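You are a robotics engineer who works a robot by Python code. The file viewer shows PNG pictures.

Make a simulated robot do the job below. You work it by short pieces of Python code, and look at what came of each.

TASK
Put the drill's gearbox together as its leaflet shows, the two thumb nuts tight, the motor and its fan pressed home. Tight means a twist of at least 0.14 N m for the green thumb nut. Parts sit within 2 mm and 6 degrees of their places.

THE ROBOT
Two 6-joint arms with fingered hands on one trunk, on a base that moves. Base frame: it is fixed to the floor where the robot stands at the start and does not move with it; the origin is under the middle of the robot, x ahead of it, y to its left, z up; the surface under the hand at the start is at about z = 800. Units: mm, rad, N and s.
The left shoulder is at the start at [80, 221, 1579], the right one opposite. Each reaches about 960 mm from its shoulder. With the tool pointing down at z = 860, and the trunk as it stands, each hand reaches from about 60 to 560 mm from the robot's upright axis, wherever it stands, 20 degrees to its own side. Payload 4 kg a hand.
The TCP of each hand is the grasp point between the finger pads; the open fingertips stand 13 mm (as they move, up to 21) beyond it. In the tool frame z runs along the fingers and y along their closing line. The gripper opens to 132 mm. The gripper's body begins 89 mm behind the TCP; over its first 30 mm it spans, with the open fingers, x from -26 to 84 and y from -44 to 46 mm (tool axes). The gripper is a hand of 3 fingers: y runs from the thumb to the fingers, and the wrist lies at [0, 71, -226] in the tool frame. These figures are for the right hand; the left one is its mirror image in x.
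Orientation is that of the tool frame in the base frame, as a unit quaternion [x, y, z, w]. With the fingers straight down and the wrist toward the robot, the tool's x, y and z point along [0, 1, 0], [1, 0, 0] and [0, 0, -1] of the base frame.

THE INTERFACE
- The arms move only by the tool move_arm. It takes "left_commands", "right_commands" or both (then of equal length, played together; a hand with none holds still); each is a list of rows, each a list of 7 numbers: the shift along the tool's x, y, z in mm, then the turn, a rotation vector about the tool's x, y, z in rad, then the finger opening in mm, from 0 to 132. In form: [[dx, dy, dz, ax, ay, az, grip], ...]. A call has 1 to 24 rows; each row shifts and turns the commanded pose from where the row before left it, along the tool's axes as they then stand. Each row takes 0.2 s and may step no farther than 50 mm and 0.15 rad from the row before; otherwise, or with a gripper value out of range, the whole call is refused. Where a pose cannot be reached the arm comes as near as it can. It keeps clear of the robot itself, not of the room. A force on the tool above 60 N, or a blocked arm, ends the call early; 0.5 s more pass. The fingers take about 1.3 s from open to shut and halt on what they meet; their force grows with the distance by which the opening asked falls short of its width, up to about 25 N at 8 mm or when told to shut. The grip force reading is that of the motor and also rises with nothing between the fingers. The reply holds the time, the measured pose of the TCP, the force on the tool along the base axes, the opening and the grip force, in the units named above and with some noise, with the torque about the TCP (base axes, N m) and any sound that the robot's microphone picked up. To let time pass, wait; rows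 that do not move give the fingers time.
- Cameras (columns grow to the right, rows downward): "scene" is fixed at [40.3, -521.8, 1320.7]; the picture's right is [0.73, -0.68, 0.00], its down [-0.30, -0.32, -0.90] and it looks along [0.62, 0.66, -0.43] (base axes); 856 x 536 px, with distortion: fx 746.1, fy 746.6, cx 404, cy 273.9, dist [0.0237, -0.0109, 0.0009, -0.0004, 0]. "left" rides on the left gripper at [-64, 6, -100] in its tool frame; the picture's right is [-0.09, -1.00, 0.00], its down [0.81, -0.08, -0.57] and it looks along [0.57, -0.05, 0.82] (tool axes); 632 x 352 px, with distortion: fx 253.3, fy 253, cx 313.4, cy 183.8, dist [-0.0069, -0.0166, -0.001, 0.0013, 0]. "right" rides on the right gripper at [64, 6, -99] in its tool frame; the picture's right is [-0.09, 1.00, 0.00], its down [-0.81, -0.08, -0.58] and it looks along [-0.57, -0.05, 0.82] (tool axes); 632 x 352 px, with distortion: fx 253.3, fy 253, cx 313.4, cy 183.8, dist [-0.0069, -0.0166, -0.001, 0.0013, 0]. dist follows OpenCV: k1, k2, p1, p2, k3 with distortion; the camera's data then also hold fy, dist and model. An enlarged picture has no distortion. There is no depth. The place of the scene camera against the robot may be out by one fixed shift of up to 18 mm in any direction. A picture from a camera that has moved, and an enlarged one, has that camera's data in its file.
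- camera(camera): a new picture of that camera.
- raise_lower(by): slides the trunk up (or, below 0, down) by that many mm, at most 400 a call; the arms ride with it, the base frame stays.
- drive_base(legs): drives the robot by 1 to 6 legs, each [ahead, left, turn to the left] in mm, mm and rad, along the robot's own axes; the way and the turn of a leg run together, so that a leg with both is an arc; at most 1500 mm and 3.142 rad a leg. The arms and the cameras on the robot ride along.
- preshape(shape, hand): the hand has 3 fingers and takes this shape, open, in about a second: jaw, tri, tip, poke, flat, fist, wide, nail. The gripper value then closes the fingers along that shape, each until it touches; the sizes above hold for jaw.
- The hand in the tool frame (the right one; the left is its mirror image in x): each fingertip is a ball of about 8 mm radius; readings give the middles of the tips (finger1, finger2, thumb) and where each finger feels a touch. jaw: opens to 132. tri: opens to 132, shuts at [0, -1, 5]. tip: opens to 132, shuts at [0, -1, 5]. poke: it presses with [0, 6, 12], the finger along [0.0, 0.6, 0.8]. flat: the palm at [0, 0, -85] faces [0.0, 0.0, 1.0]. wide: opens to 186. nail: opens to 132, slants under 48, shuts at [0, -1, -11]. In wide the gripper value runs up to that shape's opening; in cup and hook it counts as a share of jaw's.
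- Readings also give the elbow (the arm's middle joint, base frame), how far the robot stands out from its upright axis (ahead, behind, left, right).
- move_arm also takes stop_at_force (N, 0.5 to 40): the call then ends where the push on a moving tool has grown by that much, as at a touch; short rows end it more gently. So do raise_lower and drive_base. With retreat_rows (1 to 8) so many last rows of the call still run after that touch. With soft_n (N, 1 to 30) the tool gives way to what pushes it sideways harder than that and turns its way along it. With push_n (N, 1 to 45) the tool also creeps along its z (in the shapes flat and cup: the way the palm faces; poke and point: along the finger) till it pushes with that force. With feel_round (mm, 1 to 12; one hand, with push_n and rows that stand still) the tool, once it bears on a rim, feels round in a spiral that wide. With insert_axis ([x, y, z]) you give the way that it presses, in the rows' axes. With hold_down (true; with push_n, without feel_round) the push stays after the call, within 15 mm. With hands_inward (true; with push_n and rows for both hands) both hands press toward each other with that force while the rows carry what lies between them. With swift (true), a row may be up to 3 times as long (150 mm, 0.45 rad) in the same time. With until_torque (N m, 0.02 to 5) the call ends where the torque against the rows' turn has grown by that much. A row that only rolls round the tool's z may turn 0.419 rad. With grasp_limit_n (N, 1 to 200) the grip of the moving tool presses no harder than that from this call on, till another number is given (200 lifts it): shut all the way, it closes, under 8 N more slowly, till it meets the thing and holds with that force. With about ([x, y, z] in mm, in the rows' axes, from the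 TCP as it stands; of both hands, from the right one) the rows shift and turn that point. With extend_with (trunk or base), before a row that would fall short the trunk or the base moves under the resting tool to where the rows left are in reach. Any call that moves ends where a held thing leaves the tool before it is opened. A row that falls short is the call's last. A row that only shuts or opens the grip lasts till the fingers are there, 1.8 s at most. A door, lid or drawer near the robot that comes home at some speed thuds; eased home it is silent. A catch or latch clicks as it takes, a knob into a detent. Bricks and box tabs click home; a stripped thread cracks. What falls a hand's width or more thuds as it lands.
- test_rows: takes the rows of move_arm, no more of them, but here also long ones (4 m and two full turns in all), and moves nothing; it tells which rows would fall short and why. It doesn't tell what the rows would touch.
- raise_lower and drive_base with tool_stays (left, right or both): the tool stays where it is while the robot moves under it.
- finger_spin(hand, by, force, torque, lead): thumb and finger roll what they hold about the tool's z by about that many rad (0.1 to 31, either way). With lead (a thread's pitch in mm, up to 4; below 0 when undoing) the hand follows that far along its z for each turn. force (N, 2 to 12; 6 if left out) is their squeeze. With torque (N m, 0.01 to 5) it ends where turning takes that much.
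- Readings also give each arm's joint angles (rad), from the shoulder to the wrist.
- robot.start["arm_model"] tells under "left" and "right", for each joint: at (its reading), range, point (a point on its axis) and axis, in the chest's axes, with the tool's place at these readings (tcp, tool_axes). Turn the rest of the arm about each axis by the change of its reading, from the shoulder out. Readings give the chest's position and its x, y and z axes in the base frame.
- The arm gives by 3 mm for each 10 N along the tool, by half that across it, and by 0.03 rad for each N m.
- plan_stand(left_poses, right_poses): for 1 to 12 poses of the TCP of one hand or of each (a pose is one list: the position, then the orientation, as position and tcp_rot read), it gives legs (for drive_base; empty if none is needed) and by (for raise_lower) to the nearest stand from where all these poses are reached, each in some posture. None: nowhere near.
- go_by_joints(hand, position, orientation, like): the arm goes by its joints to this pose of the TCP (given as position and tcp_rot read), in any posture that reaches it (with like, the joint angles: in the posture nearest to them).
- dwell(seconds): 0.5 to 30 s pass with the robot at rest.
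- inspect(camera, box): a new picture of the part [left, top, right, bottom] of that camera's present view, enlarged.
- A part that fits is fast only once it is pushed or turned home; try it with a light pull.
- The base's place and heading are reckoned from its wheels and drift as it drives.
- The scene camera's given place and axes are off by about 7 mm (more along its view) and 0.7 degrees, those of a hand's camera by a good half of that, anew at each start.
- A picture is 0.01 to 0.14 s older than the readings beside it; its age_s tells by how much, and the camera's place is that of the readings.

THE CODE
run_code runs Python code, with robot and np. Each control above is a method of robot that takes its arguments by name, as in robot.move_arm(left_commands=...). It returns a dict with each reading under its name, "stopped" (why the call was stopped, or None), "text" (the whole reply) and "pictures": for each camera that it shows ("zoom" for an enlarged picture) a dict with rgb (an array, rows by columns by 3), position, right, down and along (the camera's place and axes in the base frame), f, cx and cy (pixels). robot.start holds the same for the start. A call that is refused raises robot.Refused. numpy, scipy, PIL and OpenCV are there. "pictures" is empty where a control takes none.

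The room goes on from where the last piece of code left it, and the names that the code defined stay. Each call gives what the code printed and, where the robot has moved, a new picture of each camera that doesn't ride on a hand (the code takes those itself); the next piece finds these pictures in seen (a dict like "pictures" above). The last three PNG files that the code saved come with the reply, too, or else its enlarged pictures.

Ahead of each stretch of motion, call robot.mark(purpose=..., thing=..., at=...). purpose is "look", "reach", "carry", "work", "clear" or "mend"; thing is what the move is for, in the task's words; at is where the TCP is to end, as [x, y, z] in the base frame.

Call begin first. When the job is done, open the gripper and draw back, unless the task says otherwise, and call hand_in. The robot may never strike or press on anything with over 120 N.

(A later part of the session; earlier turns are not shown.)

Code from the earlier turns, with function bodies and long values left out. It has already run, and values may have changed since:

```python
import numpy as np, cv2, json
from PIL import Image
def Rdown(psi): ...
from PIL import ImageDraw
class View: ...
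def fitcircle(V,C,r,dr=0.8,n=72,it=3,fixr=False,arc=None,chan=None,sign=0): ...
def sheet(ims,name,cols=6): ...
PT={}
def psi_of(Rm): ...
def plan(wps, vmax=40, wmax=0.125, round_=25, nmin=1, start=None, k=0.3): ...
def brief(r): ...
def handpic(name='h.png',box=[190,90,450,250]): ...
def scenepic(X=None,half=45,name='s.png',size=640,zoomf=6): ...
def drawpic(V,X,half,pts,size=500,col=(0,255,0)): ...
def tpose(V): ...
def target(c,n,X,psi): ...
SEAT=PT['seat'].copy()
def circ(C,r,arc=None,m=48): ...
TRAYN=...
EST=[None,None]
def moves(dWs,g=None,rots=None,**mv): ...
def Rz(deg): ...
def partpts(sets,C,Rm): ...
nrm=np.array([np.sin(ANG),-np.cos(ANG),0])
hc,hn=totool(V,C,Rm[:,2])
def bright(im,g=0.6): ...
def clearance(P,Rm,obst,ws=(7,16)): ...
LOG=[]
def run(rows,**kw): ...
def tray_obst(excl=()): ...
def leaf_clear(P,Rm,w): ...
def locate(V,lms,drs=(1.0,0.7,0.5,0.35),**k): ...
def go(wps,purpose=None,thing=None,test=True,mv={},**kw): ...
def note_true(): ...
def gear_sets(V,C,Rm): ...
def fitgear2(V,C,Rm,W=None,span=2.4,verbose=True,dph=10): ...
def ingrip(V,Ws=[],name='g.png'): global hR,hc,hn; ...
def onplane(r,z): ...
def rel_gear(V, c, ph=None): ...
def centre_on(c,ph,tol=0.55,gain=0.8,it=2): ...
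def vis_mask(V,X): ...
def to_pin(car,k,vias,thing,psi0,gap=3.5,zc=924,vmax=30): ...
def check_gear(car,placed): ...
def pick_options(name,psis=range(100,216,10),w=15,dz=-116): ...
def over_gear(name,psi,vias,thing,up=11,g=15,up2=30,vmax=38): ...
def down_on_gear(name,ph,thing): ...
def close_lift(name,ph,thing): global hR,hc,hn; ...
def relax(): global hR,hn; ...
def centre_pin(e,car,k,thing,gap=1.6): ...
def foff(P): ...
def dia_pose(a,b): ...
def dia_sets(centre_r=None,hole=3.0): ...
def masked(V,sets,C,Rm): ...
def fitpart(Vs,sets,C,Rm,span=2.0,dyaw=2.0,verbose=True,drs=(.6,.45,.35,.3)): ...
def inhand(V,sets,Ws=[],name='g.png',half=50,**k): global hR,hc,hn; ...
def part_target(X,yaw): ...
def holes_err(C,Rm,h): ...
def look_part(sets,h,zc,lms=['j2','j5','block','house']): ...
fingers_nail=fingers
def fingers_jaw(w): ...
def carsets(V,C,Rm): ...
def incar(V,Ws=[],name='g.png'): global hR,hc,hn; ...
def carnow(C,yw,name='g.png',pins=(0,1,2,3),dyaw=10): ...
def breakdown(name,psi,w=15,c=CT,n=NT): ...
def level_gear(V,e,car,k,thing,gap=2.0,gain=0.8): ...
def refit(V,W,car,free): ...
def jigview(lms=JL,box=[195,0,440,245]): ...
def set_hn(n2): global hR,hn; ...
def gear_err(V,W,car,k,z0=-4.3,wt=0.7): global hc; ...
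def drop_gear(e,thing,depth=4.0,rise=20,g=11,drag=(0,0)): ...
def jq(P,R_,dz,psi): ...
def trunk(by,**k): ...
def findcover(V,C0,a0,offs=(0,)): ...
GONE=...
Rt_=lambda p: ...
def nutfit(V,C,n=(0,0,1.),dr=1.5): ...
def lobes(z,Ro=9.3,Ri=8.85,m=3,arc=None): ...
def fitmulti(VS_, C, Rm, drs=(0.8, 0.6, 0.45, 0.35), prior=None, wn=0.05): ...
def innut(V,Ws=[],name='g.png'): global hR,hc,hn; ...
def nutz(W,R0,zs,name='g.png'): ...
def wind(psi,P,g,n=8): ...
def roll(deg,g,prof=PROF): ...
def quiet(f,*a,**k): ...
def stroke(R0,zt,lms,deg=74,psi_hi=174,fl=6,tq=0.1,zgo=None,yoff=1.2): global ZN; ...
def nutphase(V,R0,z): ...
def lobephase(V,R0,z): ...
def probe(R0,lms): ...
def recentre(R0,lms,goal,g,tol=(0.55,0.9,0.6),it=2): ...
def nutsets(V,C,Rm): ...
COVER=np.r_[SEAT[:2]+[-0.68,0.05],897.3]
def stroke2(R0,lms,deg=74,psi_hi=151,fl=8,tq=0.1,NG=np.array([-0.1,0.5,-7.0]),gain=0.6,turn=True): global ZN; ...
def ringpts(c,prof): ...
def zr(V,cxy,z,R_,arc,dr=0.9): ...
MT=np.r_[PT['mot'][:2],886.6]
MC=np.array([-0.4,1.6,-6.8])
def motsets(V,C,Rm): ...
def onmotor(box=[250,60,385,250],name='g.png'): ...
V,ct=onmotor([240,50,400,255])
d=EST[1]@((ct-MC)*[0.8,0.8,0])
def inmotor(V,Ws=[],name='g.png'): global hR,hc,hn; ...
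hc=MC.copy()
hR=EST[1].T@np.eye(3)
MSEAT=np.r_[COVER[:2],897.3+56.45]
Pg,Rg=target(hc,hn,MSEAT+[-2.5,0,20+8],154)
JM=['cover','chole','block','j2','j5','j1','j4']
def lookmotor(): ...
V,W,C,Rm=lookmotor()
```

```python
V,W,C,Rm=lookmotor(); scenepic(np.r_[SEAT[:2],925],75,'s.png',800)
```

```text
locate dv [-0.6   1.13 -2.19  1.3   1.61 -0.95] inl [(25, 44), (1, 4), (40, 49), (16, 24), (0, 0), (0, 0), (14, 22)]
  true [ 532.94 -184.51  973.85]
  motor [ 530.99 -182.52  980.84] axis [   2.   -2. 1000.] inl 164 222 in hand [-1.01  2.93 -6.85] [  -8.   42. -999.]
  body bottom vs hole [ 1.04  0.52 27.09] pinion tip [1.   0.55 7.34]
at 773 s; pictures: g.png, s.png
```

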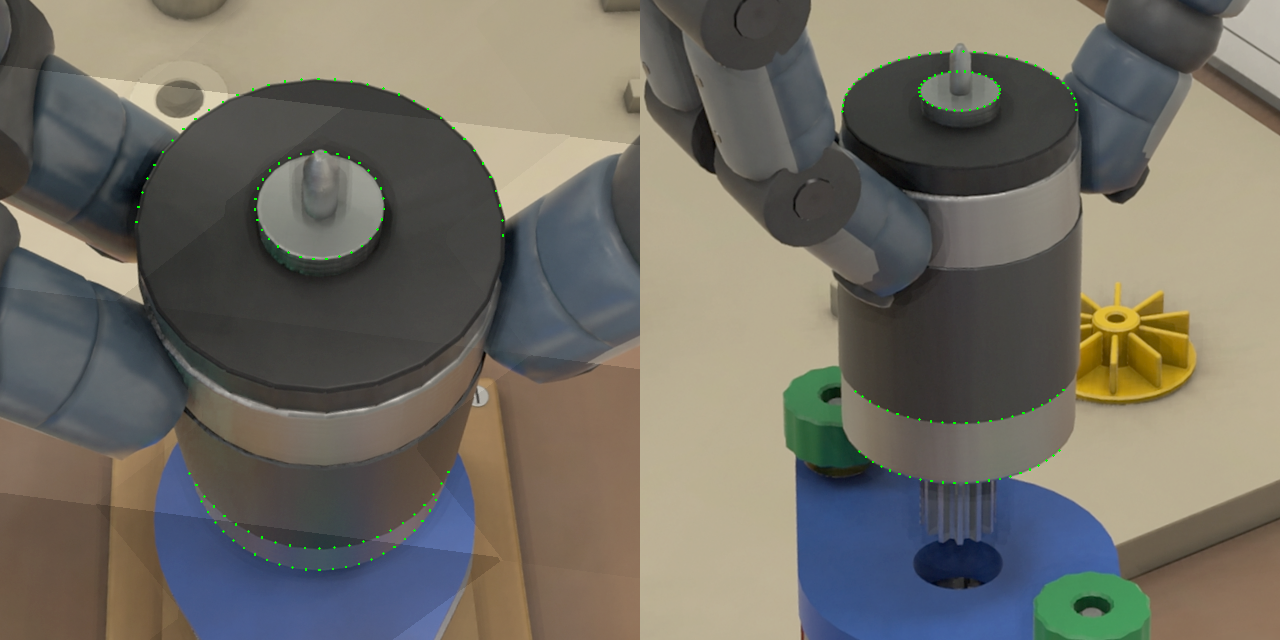

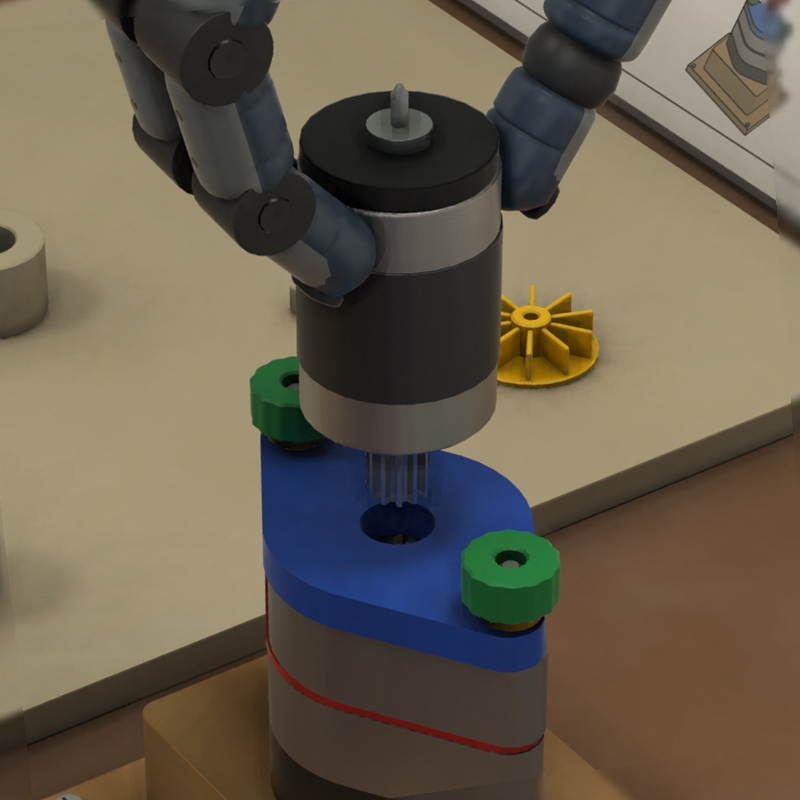

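```python
robot.mark(purpose='carry',thing='motor',at=[532.2,-184.9,947.0])
r=moves([(-0.6,-0.35,-3),(0,0,-4),(0,0,-4),(0,0,-3.5)],stop_at_force=5); brief(r)
V,W,C,Rm=lookmotor()
```

```text
t 774.6 P [ 532.3 -185.2  959.4] psi 154.3 tilt [26. 38.] F [-0.5, 0.5, -2.4] T [-0.01, 0.0, -0.02] w 30.1 gf 18.3 stop: None
  tips [[12.2, 22.2, 4.6], [-11.9, 23.3, 4.7], [-0.2, -21.9, 2.5]]
  > right_touch: [[7.6, 17.6, 4.5], [-8.9, 18.3, 5.3], [-0.3, -17.6, 4.4]]
  cam-pose [ 533.76 -184.93  959.36] psi 154.24 tilt [27.4 38.4]
t 774.6 P [ 532.3 -185.2  959.4] psi 154.3 tilt [26. 38.] F [-0.5, 0.5, -2.4] T [-0.01, 0.0, -0.02] w 30.1 gf 18.3 stop: None
  tips [[12.2, 22.2, 4.6], [-11.9, 23.3, 4.7], [-0.2, -21.9, 2.5]]
  > right_touch: [[7.6, 17.6, 4.5], [-8.9, 18.3, 5.3], [-0.3, -17.6, 4.4]]
  locate dv [ 0.98 -0.84 -1.96  1.9   0.43  0.11] inl [(31, 44), (0, 0), (43, 53), (13, 24), (0, 0), (0, 0), (19, 23)]
  true [ 532.4  -183.74  959.54]
  motor [ 530.56 -181.95  966.48] axis [   4.   -5. 1000.] inl 148 220 in hand [-0.86  2.74 -6.82] [  -4.   39. -999.]
  body bottom vs hole [ 0.53  1.26 12.73] pinion tip [ 0.45  1.35 -7.02]
at 775 s; pictures: scene, g.png
```

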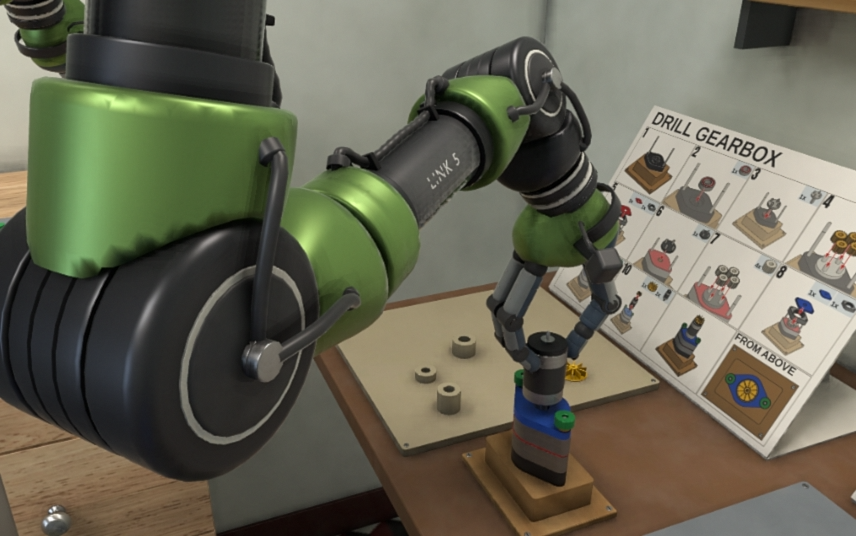

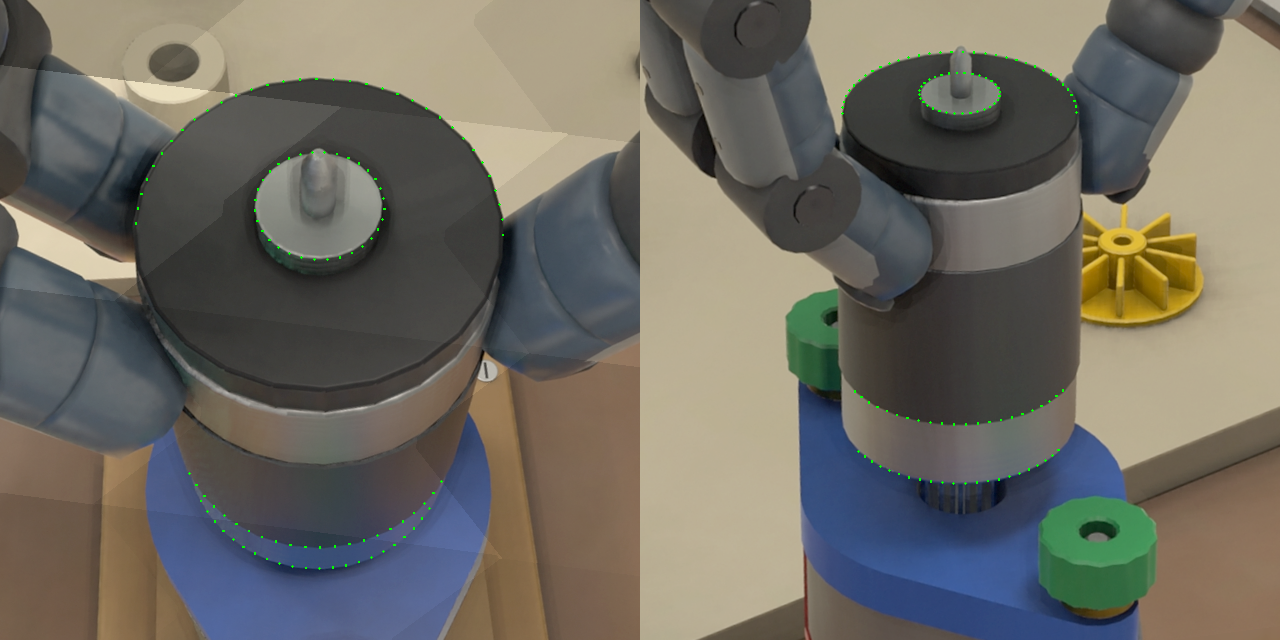

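```python
V,W,C,Rm=lookmotor()
W2=scenepic(COVER+[0,0,3],24,'s.png',800)
Image.fromarray(np.array(bright(drawpic(W2,COVER+[0,0,3],24,circ(COVER,7.25,m=48)[0],800),0.6))).save('s.png')
```

```text
locate dv [ 0.91 -0.81 -1.99  1.9   0.42  0.1 ] inl [(30, 45), (0, 0), (45, 53), (13, 24), (0, 0), (0, 0), (19, 23)]
  true [ 532.39 -183.75  959.55]
  motor [ 530.56 -181.95  966.48] axis [   4.   -4. 1000.] inl 148 220 in hand [-0.87  2.74 -6.81] [  -5.   39. -999.]
  body bottom vs hole [ 0.52  1.25 12.73] pinion tip [ 0.45  1.34 -7.02]
at 775 s; pictures: g.png, s.png
```

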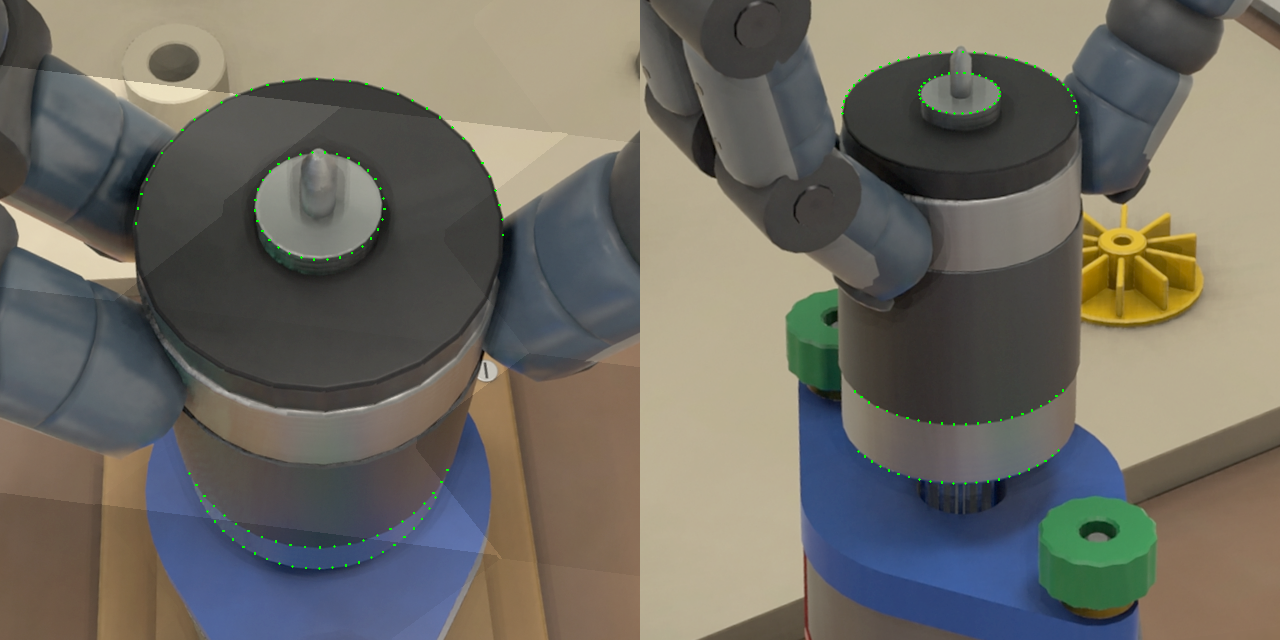

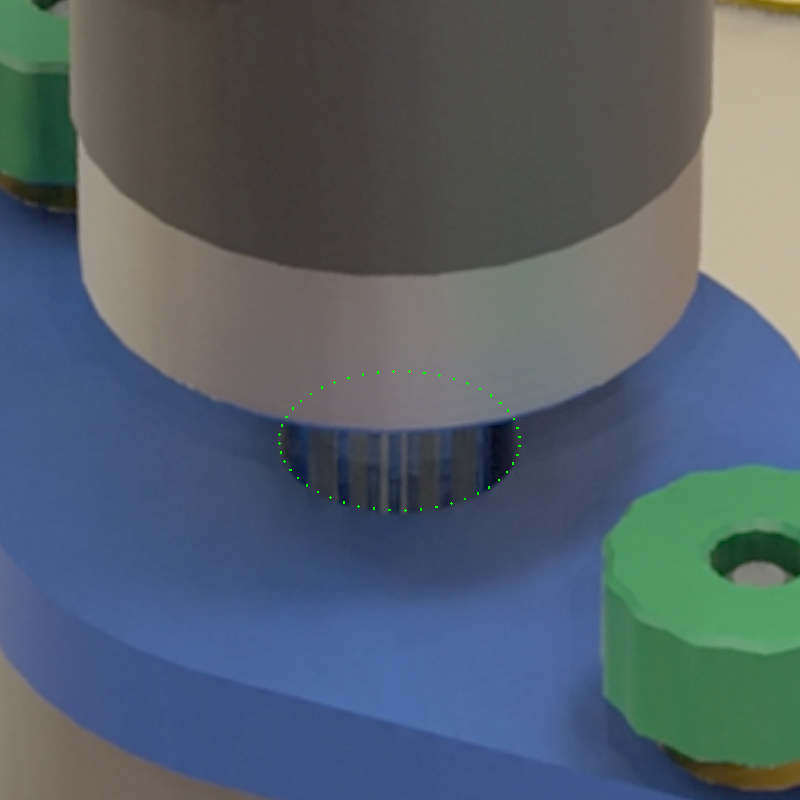

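```python
r=moves([(-0.05,-0.9,-1.5),(0,0,-2.5),(0,0,-2.5),(0,0,-2.5),(0,0,-2.5),(0,0,-2)],stop_at_force=7)
V,W,C,Rm=lookmotor()
```

```text
t 776.3 P [ 531.6 -185.6  948. ] psi 154.3 tilt [29. 37.] F [-1.1, 0.5, 1.4] T [-0.01, 0.02, 0.01] w 29.6 gf 18.1 stop: None
  tips [[11.5, 21.4, 4.8], [-12.1, 21.2, 4.8], [0.5, -22.8, 4.8]]
  > right_touch: [[7.5, 17.7, 4.6], [-8.5, 16.9, 5.2], [-1.7, -16.3, 4.6]]
  cam-pose [ 533.05 -187.66  947.76] psi 154.29 tilt [26.8 37. ]
  locate dv [-1.57 -0.23 -1.38  1.81  1.03  0.46] inl [(22, 40), (1, 4), (43, 49), (18, 24), (0, 0), (0, 0), (4, 10)]
  true [ 532.2  -185.68  948.16]
  motor [ 531.12 -184.14  955.24] axis [  18.  -16. 1000.] inl 162 224 in hand [-0.98  1.94 -7.  ] [   -3.    21. -1000.]
  body bottom vs hole [ 0.3  -0.31  1.51] pinion tip [ -0.04   0.   -18.24]
at 776 s; pictures: scene, g.png
```

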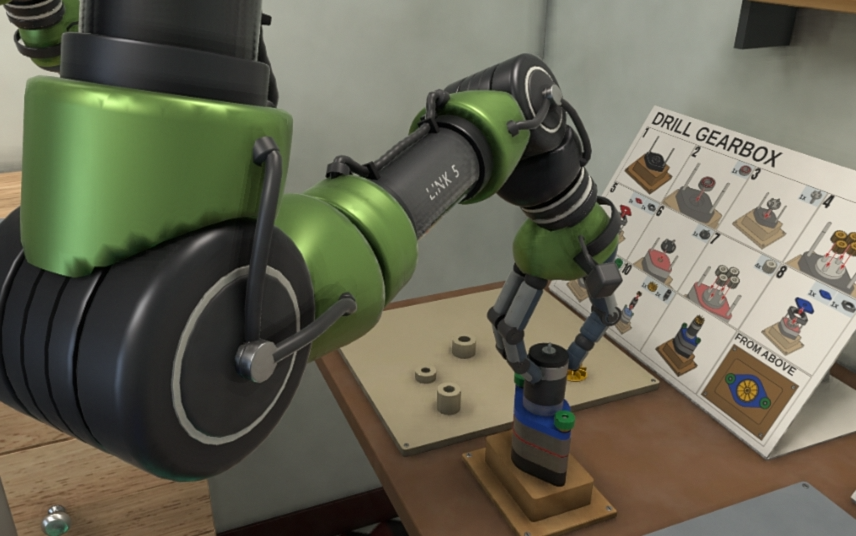

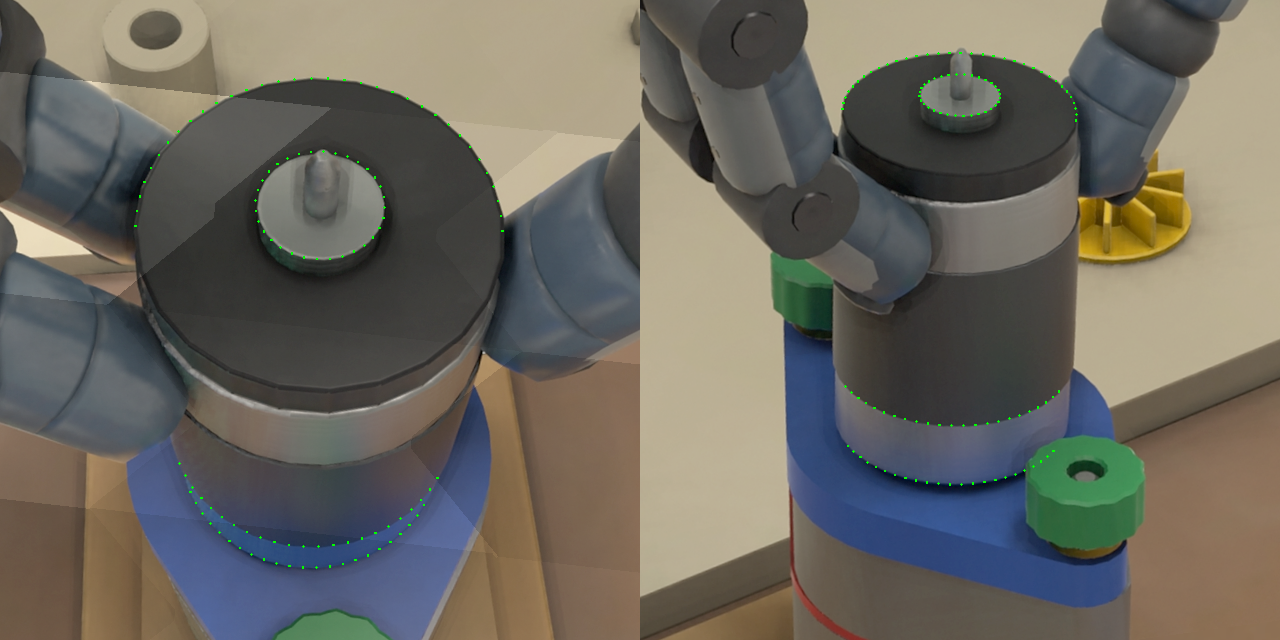

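```python
robot.mark(purpose='work',thing='motor',at=[531.2,-184.9,946.3])
r=moves([(-0.8,0.7,0)]+[(0,0,0)]*7,push_n=18,grasp_limit_n=24)
print(r['text'][-600:])
V,W,C,Rm=lookmotor()
```

```text
t 778.2 P [ 532.8 -184.9  945.6] psi 154.3 tilt [26. 30.] F [-1.7, -1.7, 14.5] T [0.0, -0.02, -0.06] w 30.5 gf 24.0 stop: None
  tips [[12.0, 21.8, 4.0], [-11.9, 22.6, 3.0], [0.1, -22.3, 2.5]]
  > right_mean force: [-1.11, -1.33, 13.38]
  > right_touch: [[7.8, 17.9, 3.7], [-9.0, 18.5, 4.2], [-0.9, -16.8, 3.5]]
  > heard: snap
  cam-pose [ 533.05 -186.53  946.37] psi 154.26 tilt [26.3 29.3]
shape: jaw
right_fingertips: [[12.0, 21.8, 4.0], [-11.9, 22.6, 3.0], [0.1, -22.3, 2.5]]
right_touch: [[7.8, 17.9, 3.7], [-9.0, 18.5, 4.2], [-0.9, -16.8, 3.5]]
right_joint angles: [0.133, -0.433, 0.0, 2.133, -0.454, -1.216, -2.334]
right_elbow: [145.0, -262.1, 1167.6]
right joints allow a turn about the tool's z of: [1.222, -0.349]
trunk travel left (down, up): [-777.0, 63.0]
robot x, y, heading: [96.5, -61.6, 0.44]
stands out: [566.0, 290.0, 361.0, 359.0]
chest position: [96.4, -59.1, 1524.4]
chest axes: [[0.9066, 0.4221, 0.0003], [-0.4221, 0.9066, -0.0007], [-0.0006, 0.0006, 1.0]]
heard: snap
  locate dv [-0.25  0.3  -2.53  2.11  0.26  0.82] inl [(31, 41), (0, 4), (40, 49), (17, 24), (0, 0), (0, 0), (2, 10)]
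  true [ 531.59 -184.81  945.95]
  motor [ 529.89 -182.89  954.37] axis [   1.    2. 1000.] inl 159 222 in hand [-1.09  2.67 -8.32] [ -14.   37. -999.]
  body bottom vs hole [ 0.03 -0.07  0.62] pinion tip [  0.02  -0.12 -19.13]
at 778 s; pictures: scene, g.png
```

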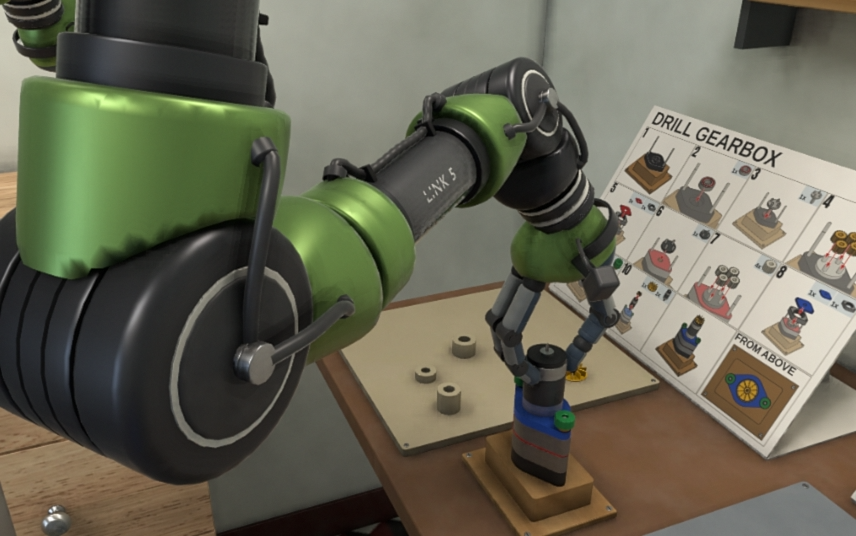

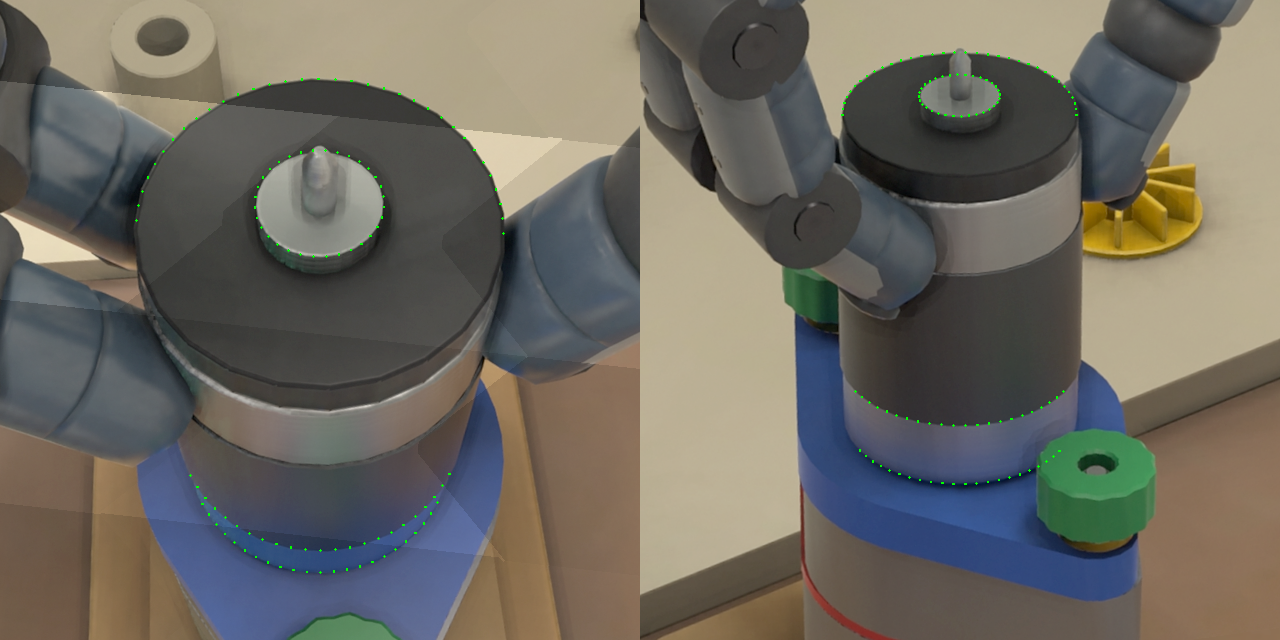

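```python
r=moves([(0,0,2.5),(0,0,2.5),(0,0,2),(0,0,0),(0,0,0)])
V,W,C,Rm=lookmotor()
```

```text
t 779.2 P [ 532.5 -185.4  947.9] psi 154.3 tilt [24. 37.] F [1.4, -2.7, -0.3] T [-0.03, -0.05, -0.03] w 30.5 gf 24.0 stop: None
  tips [[11.7, 22.4, 4.1], [-11.9, 22.6, 3.0], [0.1, -22.3, 2.5]]
  > right_mean force: [-0.64, -2.37, 1.43]
  > right_touch: [[8.5, 16.9, 4.0], [-9.5, 17.6, 4.4], [-1.4, -17.3, 2.5]]
  cam-pose [ 532.18 -186.44  946.14] psi 154.28 tilt [24.  35.7]
  locate dv [-1.29 -1.02 -1.73  1.61  1.07  0.29] inl [(30, 41), (1, 4), (41, 47), (19, 24), (0, 0), (0, 0), (3, 9)]
  true [ 531.54 -184.69  946.66]
  motor [ 529.89 -182.87  954.4 ] axis [   1.    2. 1000.] inl 162 222 in hand [-0.99  2.59 -7.63] [ -10.   41. -999.]
  body bottom vs hole [ 0.   -0.04  0.65] pinion tip [ -0.02  -0.09 -19.1 ]
at 779 s; pictures: scene, g.png
```

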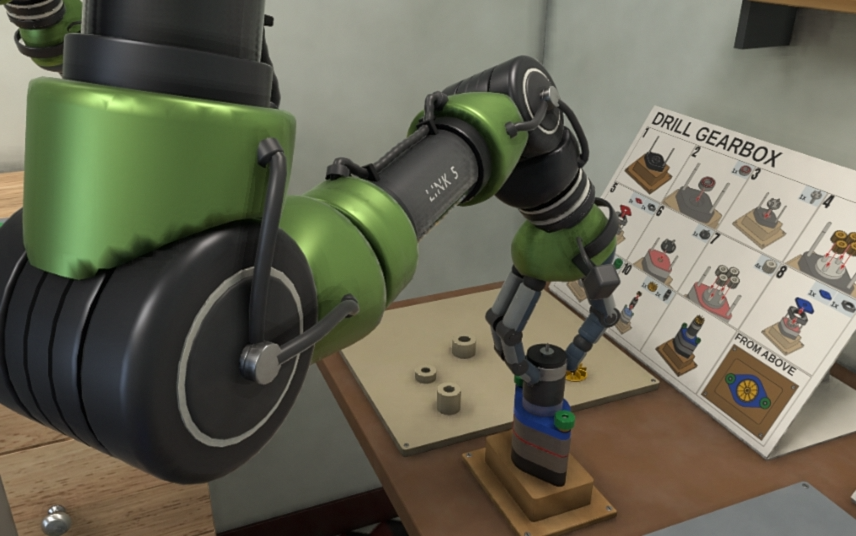

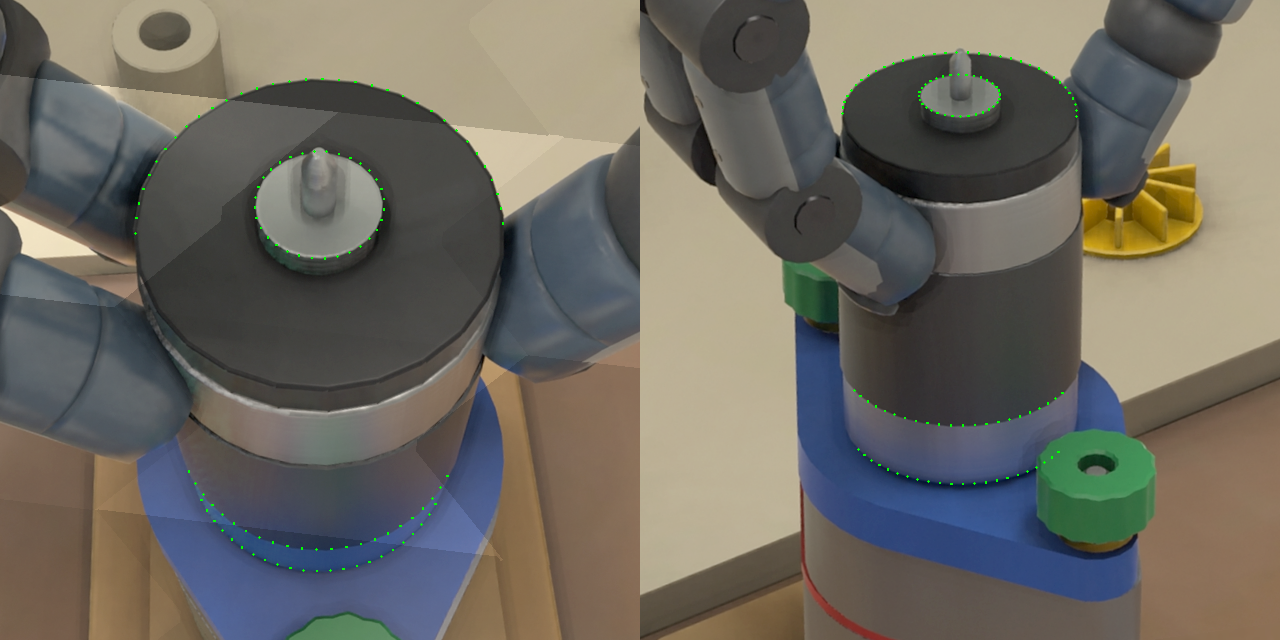

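```python
r=moves([(0,0.3,2),(0,0,1.3),(0,0,0),(0,0,0)])
V,W,C,Rm=lookmotor()
```

```text
t 780.1 P [ 532.6 -185.6  948.4] psi 154.3 tilt [23. 38.] F [-0.8, 0.7, -6.5] T [-0.08, -0.06, 0.0] w 30.8 gf 24.4 stop: None
  tips [[11.7, 22.4, 4.1], [-11.9, 22.6, 3.0], [0.1, -22.3, 2.5]]
  > right_mean force: [-0.01, 0.44, -6.05]
  > right_touch: [[8.1, 17.8, 4.9], [-8.9, 18.1, 4.6], [-1.4, -17.3, 3.9]]
  cam-pose [ 532.18 -184.7   947.08] psi 154.26 tilt [26.6 36. ]
  locate dv [ 1.47 -2.29 -1.42  0.79 -0.01 -0.41] inl [(30, 41), (0, 5), (43, 50), (17, 24), (0, 0), (0, 0), (5, 10)]
  true [ 531.55 -184.78  947.35]
  motor [ 529.95 -182.8   954.33] axis [   1.    2. 1000.] inl 149 222 in hand [-1.13  2.59 -6.88] [  -9.   41. -999.]
  body bottom vs hole [0.05 0.05 0.58] pinion tip [  0.02   0.02 -19.17]
at 780 s; pictures: scene, g.png
```

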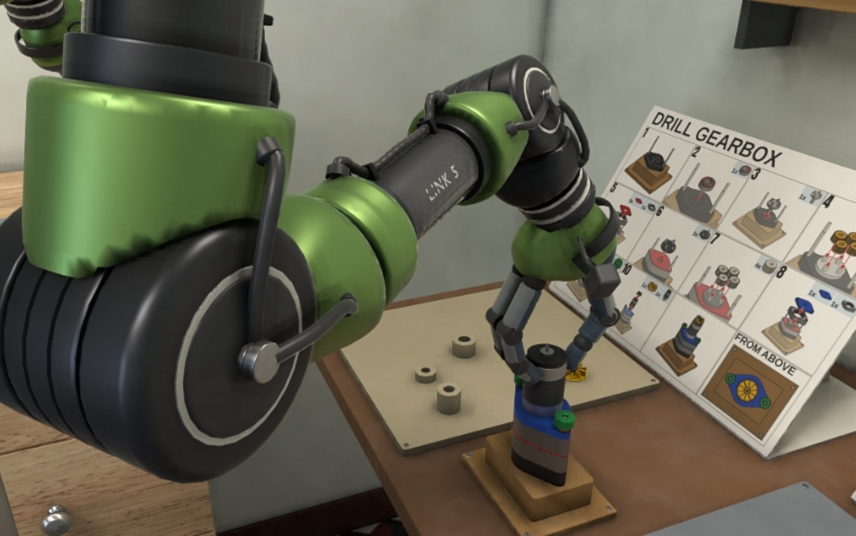

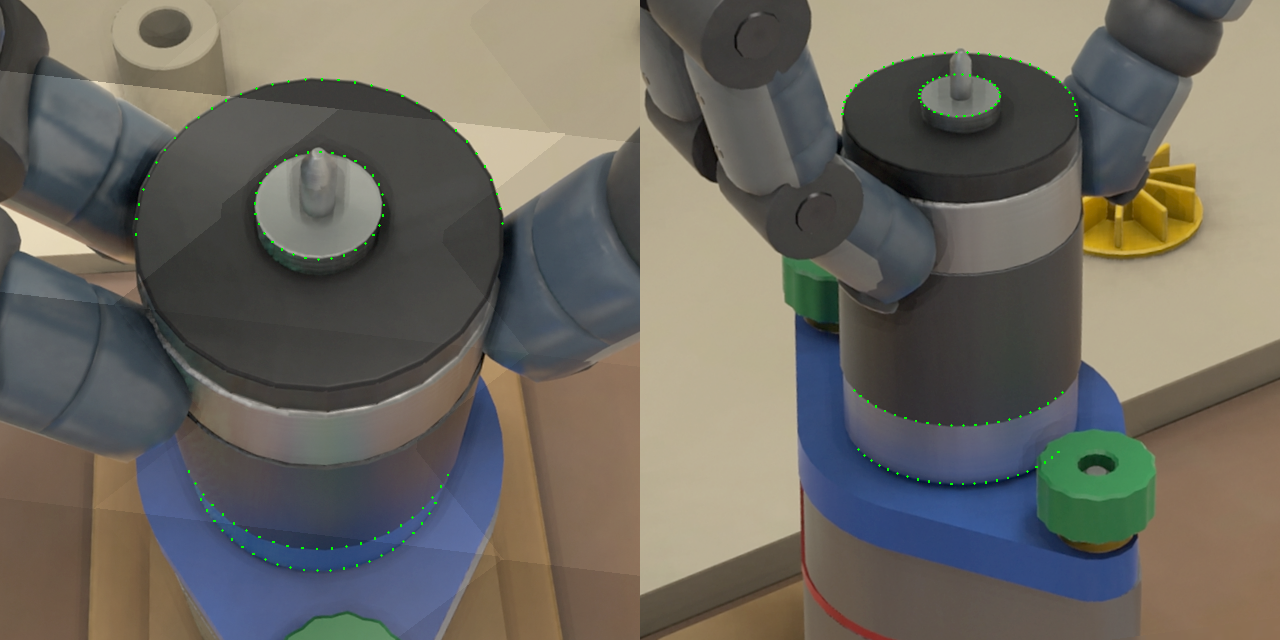

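```python
MCAP=np.array([529.9,-182.85,954.36]); GONE.add('mot')
F=PT['fan']; print(F, F@nrm, nrm, GONE, TRAYN)
fingers=fingers_nail
ob=tray_obst(['fan'])
for psi in range(60,200,10):
    P=np.r_[F[:2],807.7]; R_=Rdown(psi)
    print(psi,'clear',round(clearance(P,R_,ob,(28,44)),1),'leaf',round(leaf_clear(P,R_,44),1),jq(P,R_,-56,psi))
```

```text
[711.12 -97.45 819.61] 699.0420234897491 [ 0.93 -0.36  0.  ] {'w3', 'b1', 'blA', 'r2A', 'redA', 'redB', 'b3', 'bear', 'r2B', 'w2', 'w1', 'mot', 'nut2', 'blC', 'r1A', 'nut1', 'b4', 'blB', 'kc', 'b2', 'w4', 'r1B', 'redC'} ['b1', 'b2', 'b3', 'b4', 'w1', 'w2', 'w3', 'w4', 'nut1', 'nut2', 'redA', 'redB', 'redC', 'r1A', 'r1B', 'r2A', 'r2B', 'blA', 'blB', 'blC', 's1', 's2', 's3', 's4', 'mot', 'fan']
60 clear 6.7 leaf 68.4 (array([ 0.07,  0.58,  0.  ,  0.48, -0.41, -1.64, -0.58]), np.float64(0.0), np.float64(0.37))
70 clear 1.2 leaf 73.1 (array([ 0.05,  0.52,  0.  ,  0.58, -0.5 , -1.62, -0.72]), np.float64(0.0), np.float64(0.39))
80 clear -1.1 leaf 77.3 (array([ 0.03,  0.47,  0.  ,  0.68, -0.57, -1.58, -0.87]), np.float64(0.0), np.float64(0.43))
90 clear -1.3 leaf 73.7 (array([ 0.02,  0.42,  0.  ,  0.76, -0.63, -1.52, -1.01]), np.float64(0.0), np.float64(0.48))
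100 clear -5.0 leaf 68.2 (array([ 0.01,  0.37,  0.  ,  0.84, -0.68, -1.45, -1.15]), np.float64(0.0), np.float64(0.55))
110 clear -6.3 leaf 62.2 (array([0.01, 0.32, 0.  , 0.91, 2.43, 1.37, 1.85]), np.float64(0.0), np.float64(0.43))
120 clear -6.3 leaf 57.0 (array([0.01, 0.28, 0.  , 0.98, 2.41, 1.28, 1.71]), np.float64(0.0), np.float64(0.45))
130 clear -6.3 leaf 52.9 (array([0.01, 0.24, 0.  , 1.04, 2.4 , 1.17, 1.56]), np.float64(0.0), np.float64(0.46))
140 clear -4.4 leaf 49.4 (array([ 0.02,  0.2 ,  0.  ,  1.09, -0.72, -1.07, -1.74]), np.float64(0.0), np.float64(0.94))
150 clear -2.3 leaf 47.1 (array([ 0.04,  0.17,  0.  ,  1.13, -0.68, -0.96, -1.91]), np.float64(0.0), np.float64(1.05))
160 clear -5.8 leaf 46.5 (array([ 0.06,  0.14,  0.  ,  1.17, -0.61, -0.85, -2.11]), np.float64(0.0), np.float64(0.89))
170 clear -6.3 leaf 47.4 (array([ 0.08,  0.12,  0.  ,  1.2 , -0.5 , -0.75, -2.34]), np.float64(0.0), np.float64(0.66))
180 clear -6.3 leaf 49.9 (array([ 0.11,  0.1 ,  0.  ,  1.22, -0.34, -0.68, -2.62]), np.float64(0.0), np.float64(0.38))
190 clear -4.5 leaf 53.6 (array([ 0.14,  0.09,  0.  ,  1.23, -0.14, -0.63, -2.94]), np.float64(0.0), np.float64(0.06))
at 780 s; pictures: none, as the robot has not moved
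```

```python
pts=[]
for c in [(700,-45),(687,-82)]:
    for t in (-6,0,6): pts+=list(circ(np.array([*c,817.])+t*nrm,4.5,m=12)[0])
pts+=list(circ(np.r_[F[:2],810.3],16.9,m=36)[0])
X=np.array([695,-85,812.])
W=scenepic(X,50,'s.png',640)
V=View('right'); print(V.px(F),V.px([687,-82,815]))
V.grab3(X,50)
sheet([drawpic(W,X,50,pts,640),drawpic(V,X,50,pts,640)],'g.png')
handpic('h.png',[0,0,632,352])
```

```text
[[220.97 228.08]] [[245.11 225.21]]
at 780 s; pictures: s.png, g.png, h.png
```

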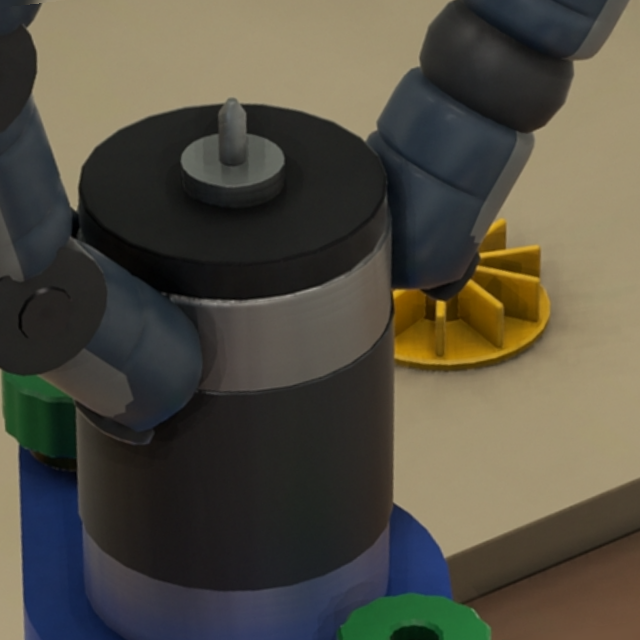

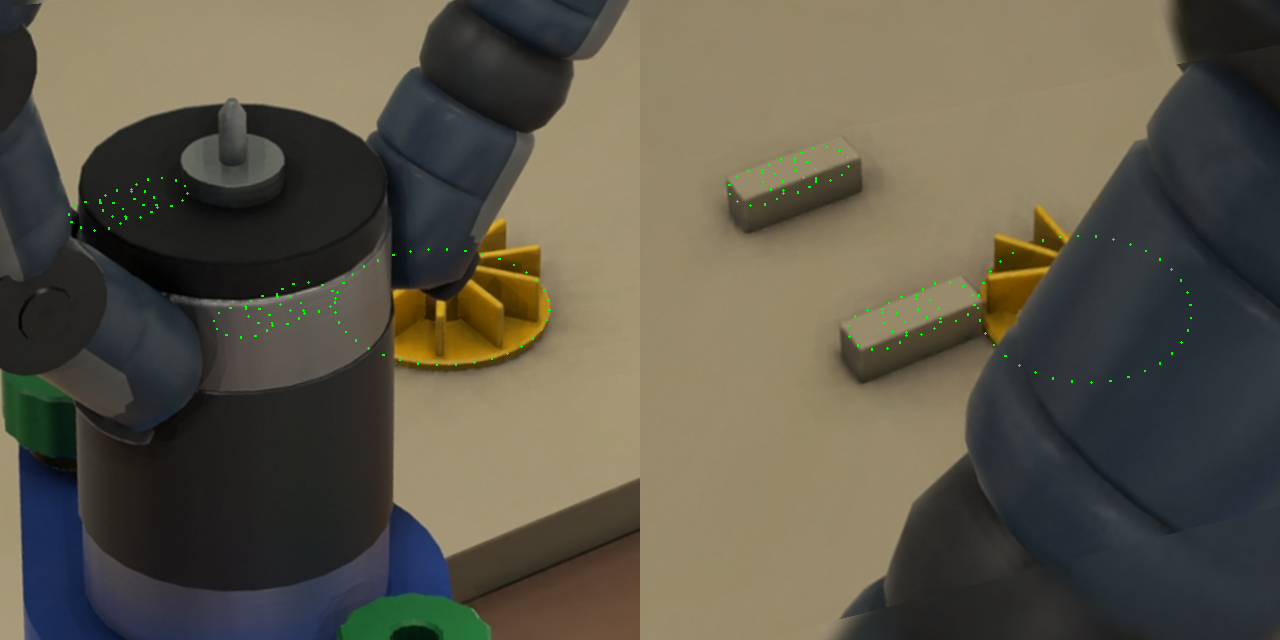

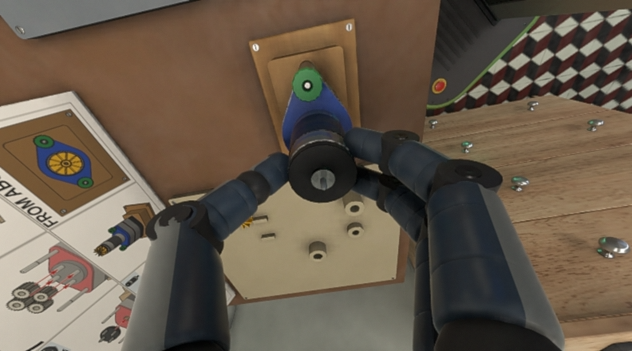

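```python
W=scenepic(np.r_[F[:2],814],22,'s.png',700)
def topdown(V,C,half,size=600):
    g=np.linspace(-half,half,size); X=np.stack(np.meshgrid(g,-g),-1); X=np.concatenate([X+np.array(C[:2]),np.full((size,size,1),C[2])],-1)
    return Image.fromarray(np.clip(V.sample(X),0,255).astype(np.uint8))
ims=[]
for z in (818.5,810.3):
    im=topdown(W,np.r_[F[:2],z],22); d=ImageDraw.Draw(im)
    for a in range(0,360,10):
        u,v=300+300/22*15.5*np.cos(np.radians(a)),300-300/22*15.5*np.sin(np.radians(a)); d.ellipse([u-1.5,v-1.5,u+1.5,v+1.5],fill=(0,255,0) if a%30 else (255,0,0))
    ims.append(im)
sheet(ims,'g.png')
```

```text
at 780 s; pictures: s.png, g.png
```

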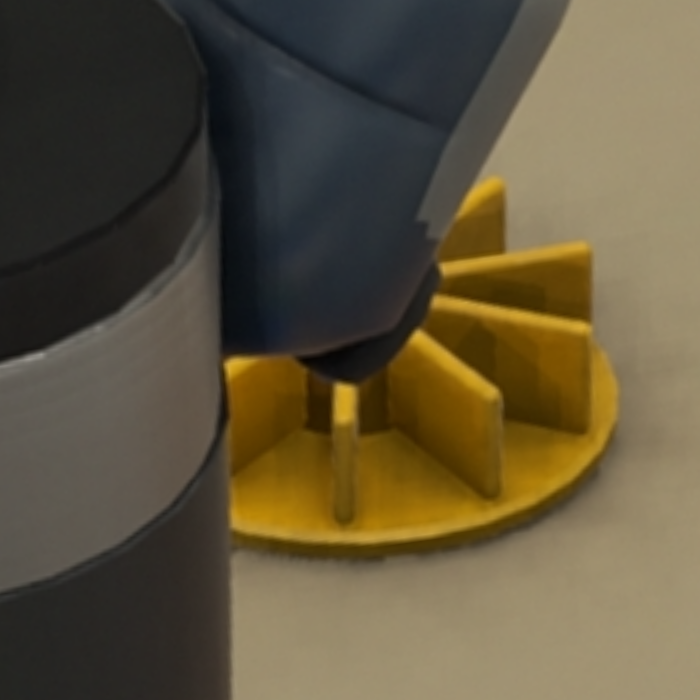

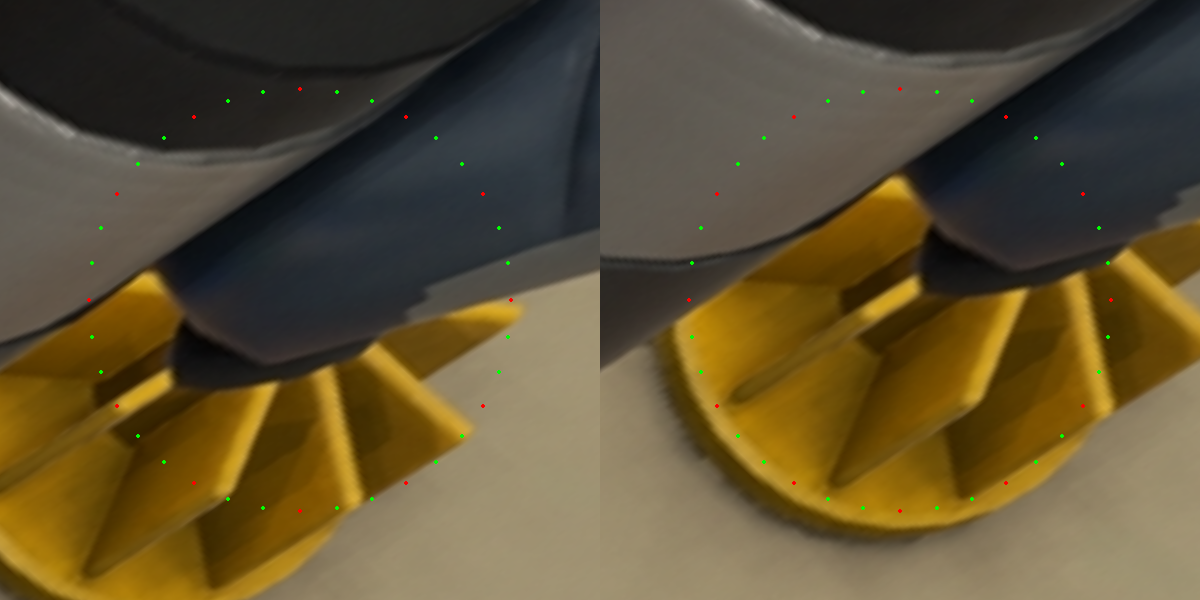

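```python
for psi in (45,50,53,56):
    for dz in (-56,-80):
        P=np.r_[F[:2],807.7]; R_=Rdown(psi)
        print(psi,dz,'clear',round(clearance(P,R_,ob,(24,44)),1),jq(P,R_,dz,psi))
for psi in (60,70,80,90,100,110,120):
    P=np.r_[MCAP[:2],970.]; print('jig',psi,jq(P,Rdown(psi),-56,psi))
P0=EST[0]
rows,out=plan([(P0+[0,0,45],150,100),(np.r_[F[:2]-[30,15],900],75,50),(np.r_[F[:2],832],52,42),(np.r_[F[:2],807],52,42)],start=tuple(EST))
print(len(rows),robot.test_rows(right_commands=rows[:24])['text'])
print([ (round(psi_of(l['cmd'][1])),np.round(l['cmd'][0])) for l in LOG if psi_of(l['cmd'][1])<85][::4])
```

```text
45 -56 clear 13.7 (array([ 0.1 ,  0.72,  0.  ,  0.21, -0.28, -1.58, -0.35]), np.float64(0.5), np.float64(0.18))
45 -80 clear 13.7 (array([ 0.1 ,  0.55,  0.  ,  0.63, -0.29, -1.82, -0.42]), np.float64(0.0), np.float64(0.19))
50 -56 clear 12.0 (array([ 0.08,  0.66,  0.  ,  0.34, -0.32, -1.62, -0.43]), np.float64(0.0), np.float64(0.3))
50 -80 clear 12.0 (array([ 0.08,  0.53,  0.  ,  0.65, -0.33, -1.8 , -0.49]), np.float64(0.0), np.float64(0.2))
53 -56 clear 10.8 (array([ 0.08,  0.63,  0.  ,  0.39, -0.35, -1.63, -0.47]), np.float64(0.0), np.float64(0.35))
53 -80 clear 10.8 (array([ 0.08,  0.52,  0.  ,  0.67, -0.36, -1.8 , -0.54]), np.float64(0.0), np.float64(0.21))
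56 -56 clear 9.0 (array([ 0.07,  0.61,  0.  ,  0.43, -0.38, -1.64, -0.52]), np.float64(0.0), np.float64(0.37))
56 -80 clear 9.0 (array([ 0.07,  0.51,  0.  ,  0.69, -0.39, -1.79, -0.58]), np.float64(0.0), np.float64(0.22))
jig 60 (array([ 0.17, -0.3 ,  0.  ,  2.06, -0.52, -2.01, -1.  ]), np.float64(49.0), np.float64(0.0))
jig 70 (array([ 0.13, -0.28,  0.  ,  2.06, -0.6 , -2.01, -1.15]), np.float64(34.5), np.float64(0.0))
jig 80 (array([ 0.08, -0.26,  0.  ,  2.05, -0.66, -2.01, -1.29]), np.float64(18.5), np.float64(0.0))
jig 90 (array([ 0.04, -0.24,  0.  ,  2.05, -0.71, -2.01, -1.42]), np.float64(1.3), np.float64(0.0))
jig 100 (array([ 0.02, -0.27,  0.  ,  2.08, -0.72, -1.91, -1.54]), np.float64(0.0), np.float64(0.1))
jig 110 (array([ 0.01, -0.3 ,  0.  ,  2.1 , -0.72, -1.8 , -1.66]), np.float64(0.0), np.float64(0.21))
jig 120 (array([ 0.01, -0.34,  0.  ,  2.13, -0.7 , -1.68, -1.79]), np.float64(0.0), np.float64(0.33))
20 every row is in reach
right fingertips at the last pose, as now bent (base frame): [[715.0, -72.0, 804.0], [734.0, -87.0, 805.0], [698.0, -114.0, 806.0]]
[(-170, array([829.,  64., 809.])), (-170, array([831.,  64., 813.])), (76, array([720.,  51., 839.])), (67, array([631., -66., 734.])), (67, array([620., -93., 748.])), (67, array([628., -79., 762.])), (-125, array([ 542., -157.,  822.])), (-124, array([ 542., -157.,  822.])), (-125, array([ 543., -157.,  821.])), (-124, array([ 542., -157.,  822.])), (-121, array([ 543., -157.,  820.])), (-122, array([ 541., -159.,  819.])), (-105, array([ 540., -160.,  819.])), (-88, array([ 538., -162.,  827.])), (-97, array([ 539., -162.,  827.])), (-131, array([ 539., -162.,  827.])), (-163, array([ 539., -162.,  827.])), (-114, array([ 538., -160.,  827.])), (-128, array([ 538., -160.,  827.])), (-152, array([465.,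  51., 728.])), (-113, array([ 609., -177.,  829.])), (-113, array([ 608., -176.,  837.])), (-113, array([ 606., -175.,  836.])), (-114, array([ 607., -174.,  835.])), (-113, array([ 606., -176.,  834.])), (-113, array([ 607., -175.,  835.])), (-114, array([ 607., -176.,  835.])), (-113, array([ 607., -176.,  834.])), (-168, array([ 607., -176.,  834.])), (-113, array([ 607., -174.,  835.])), (-148, array([ 607., -174.,  835.])), (-174, array([ 607., -174.,  835.])), (-108, array([351., -67., 810.])), (-110, array([ 573., -161.,  891.])), (-110, array([ 573., -162.,  888.]))]
at 780 s; pictures: scene
```

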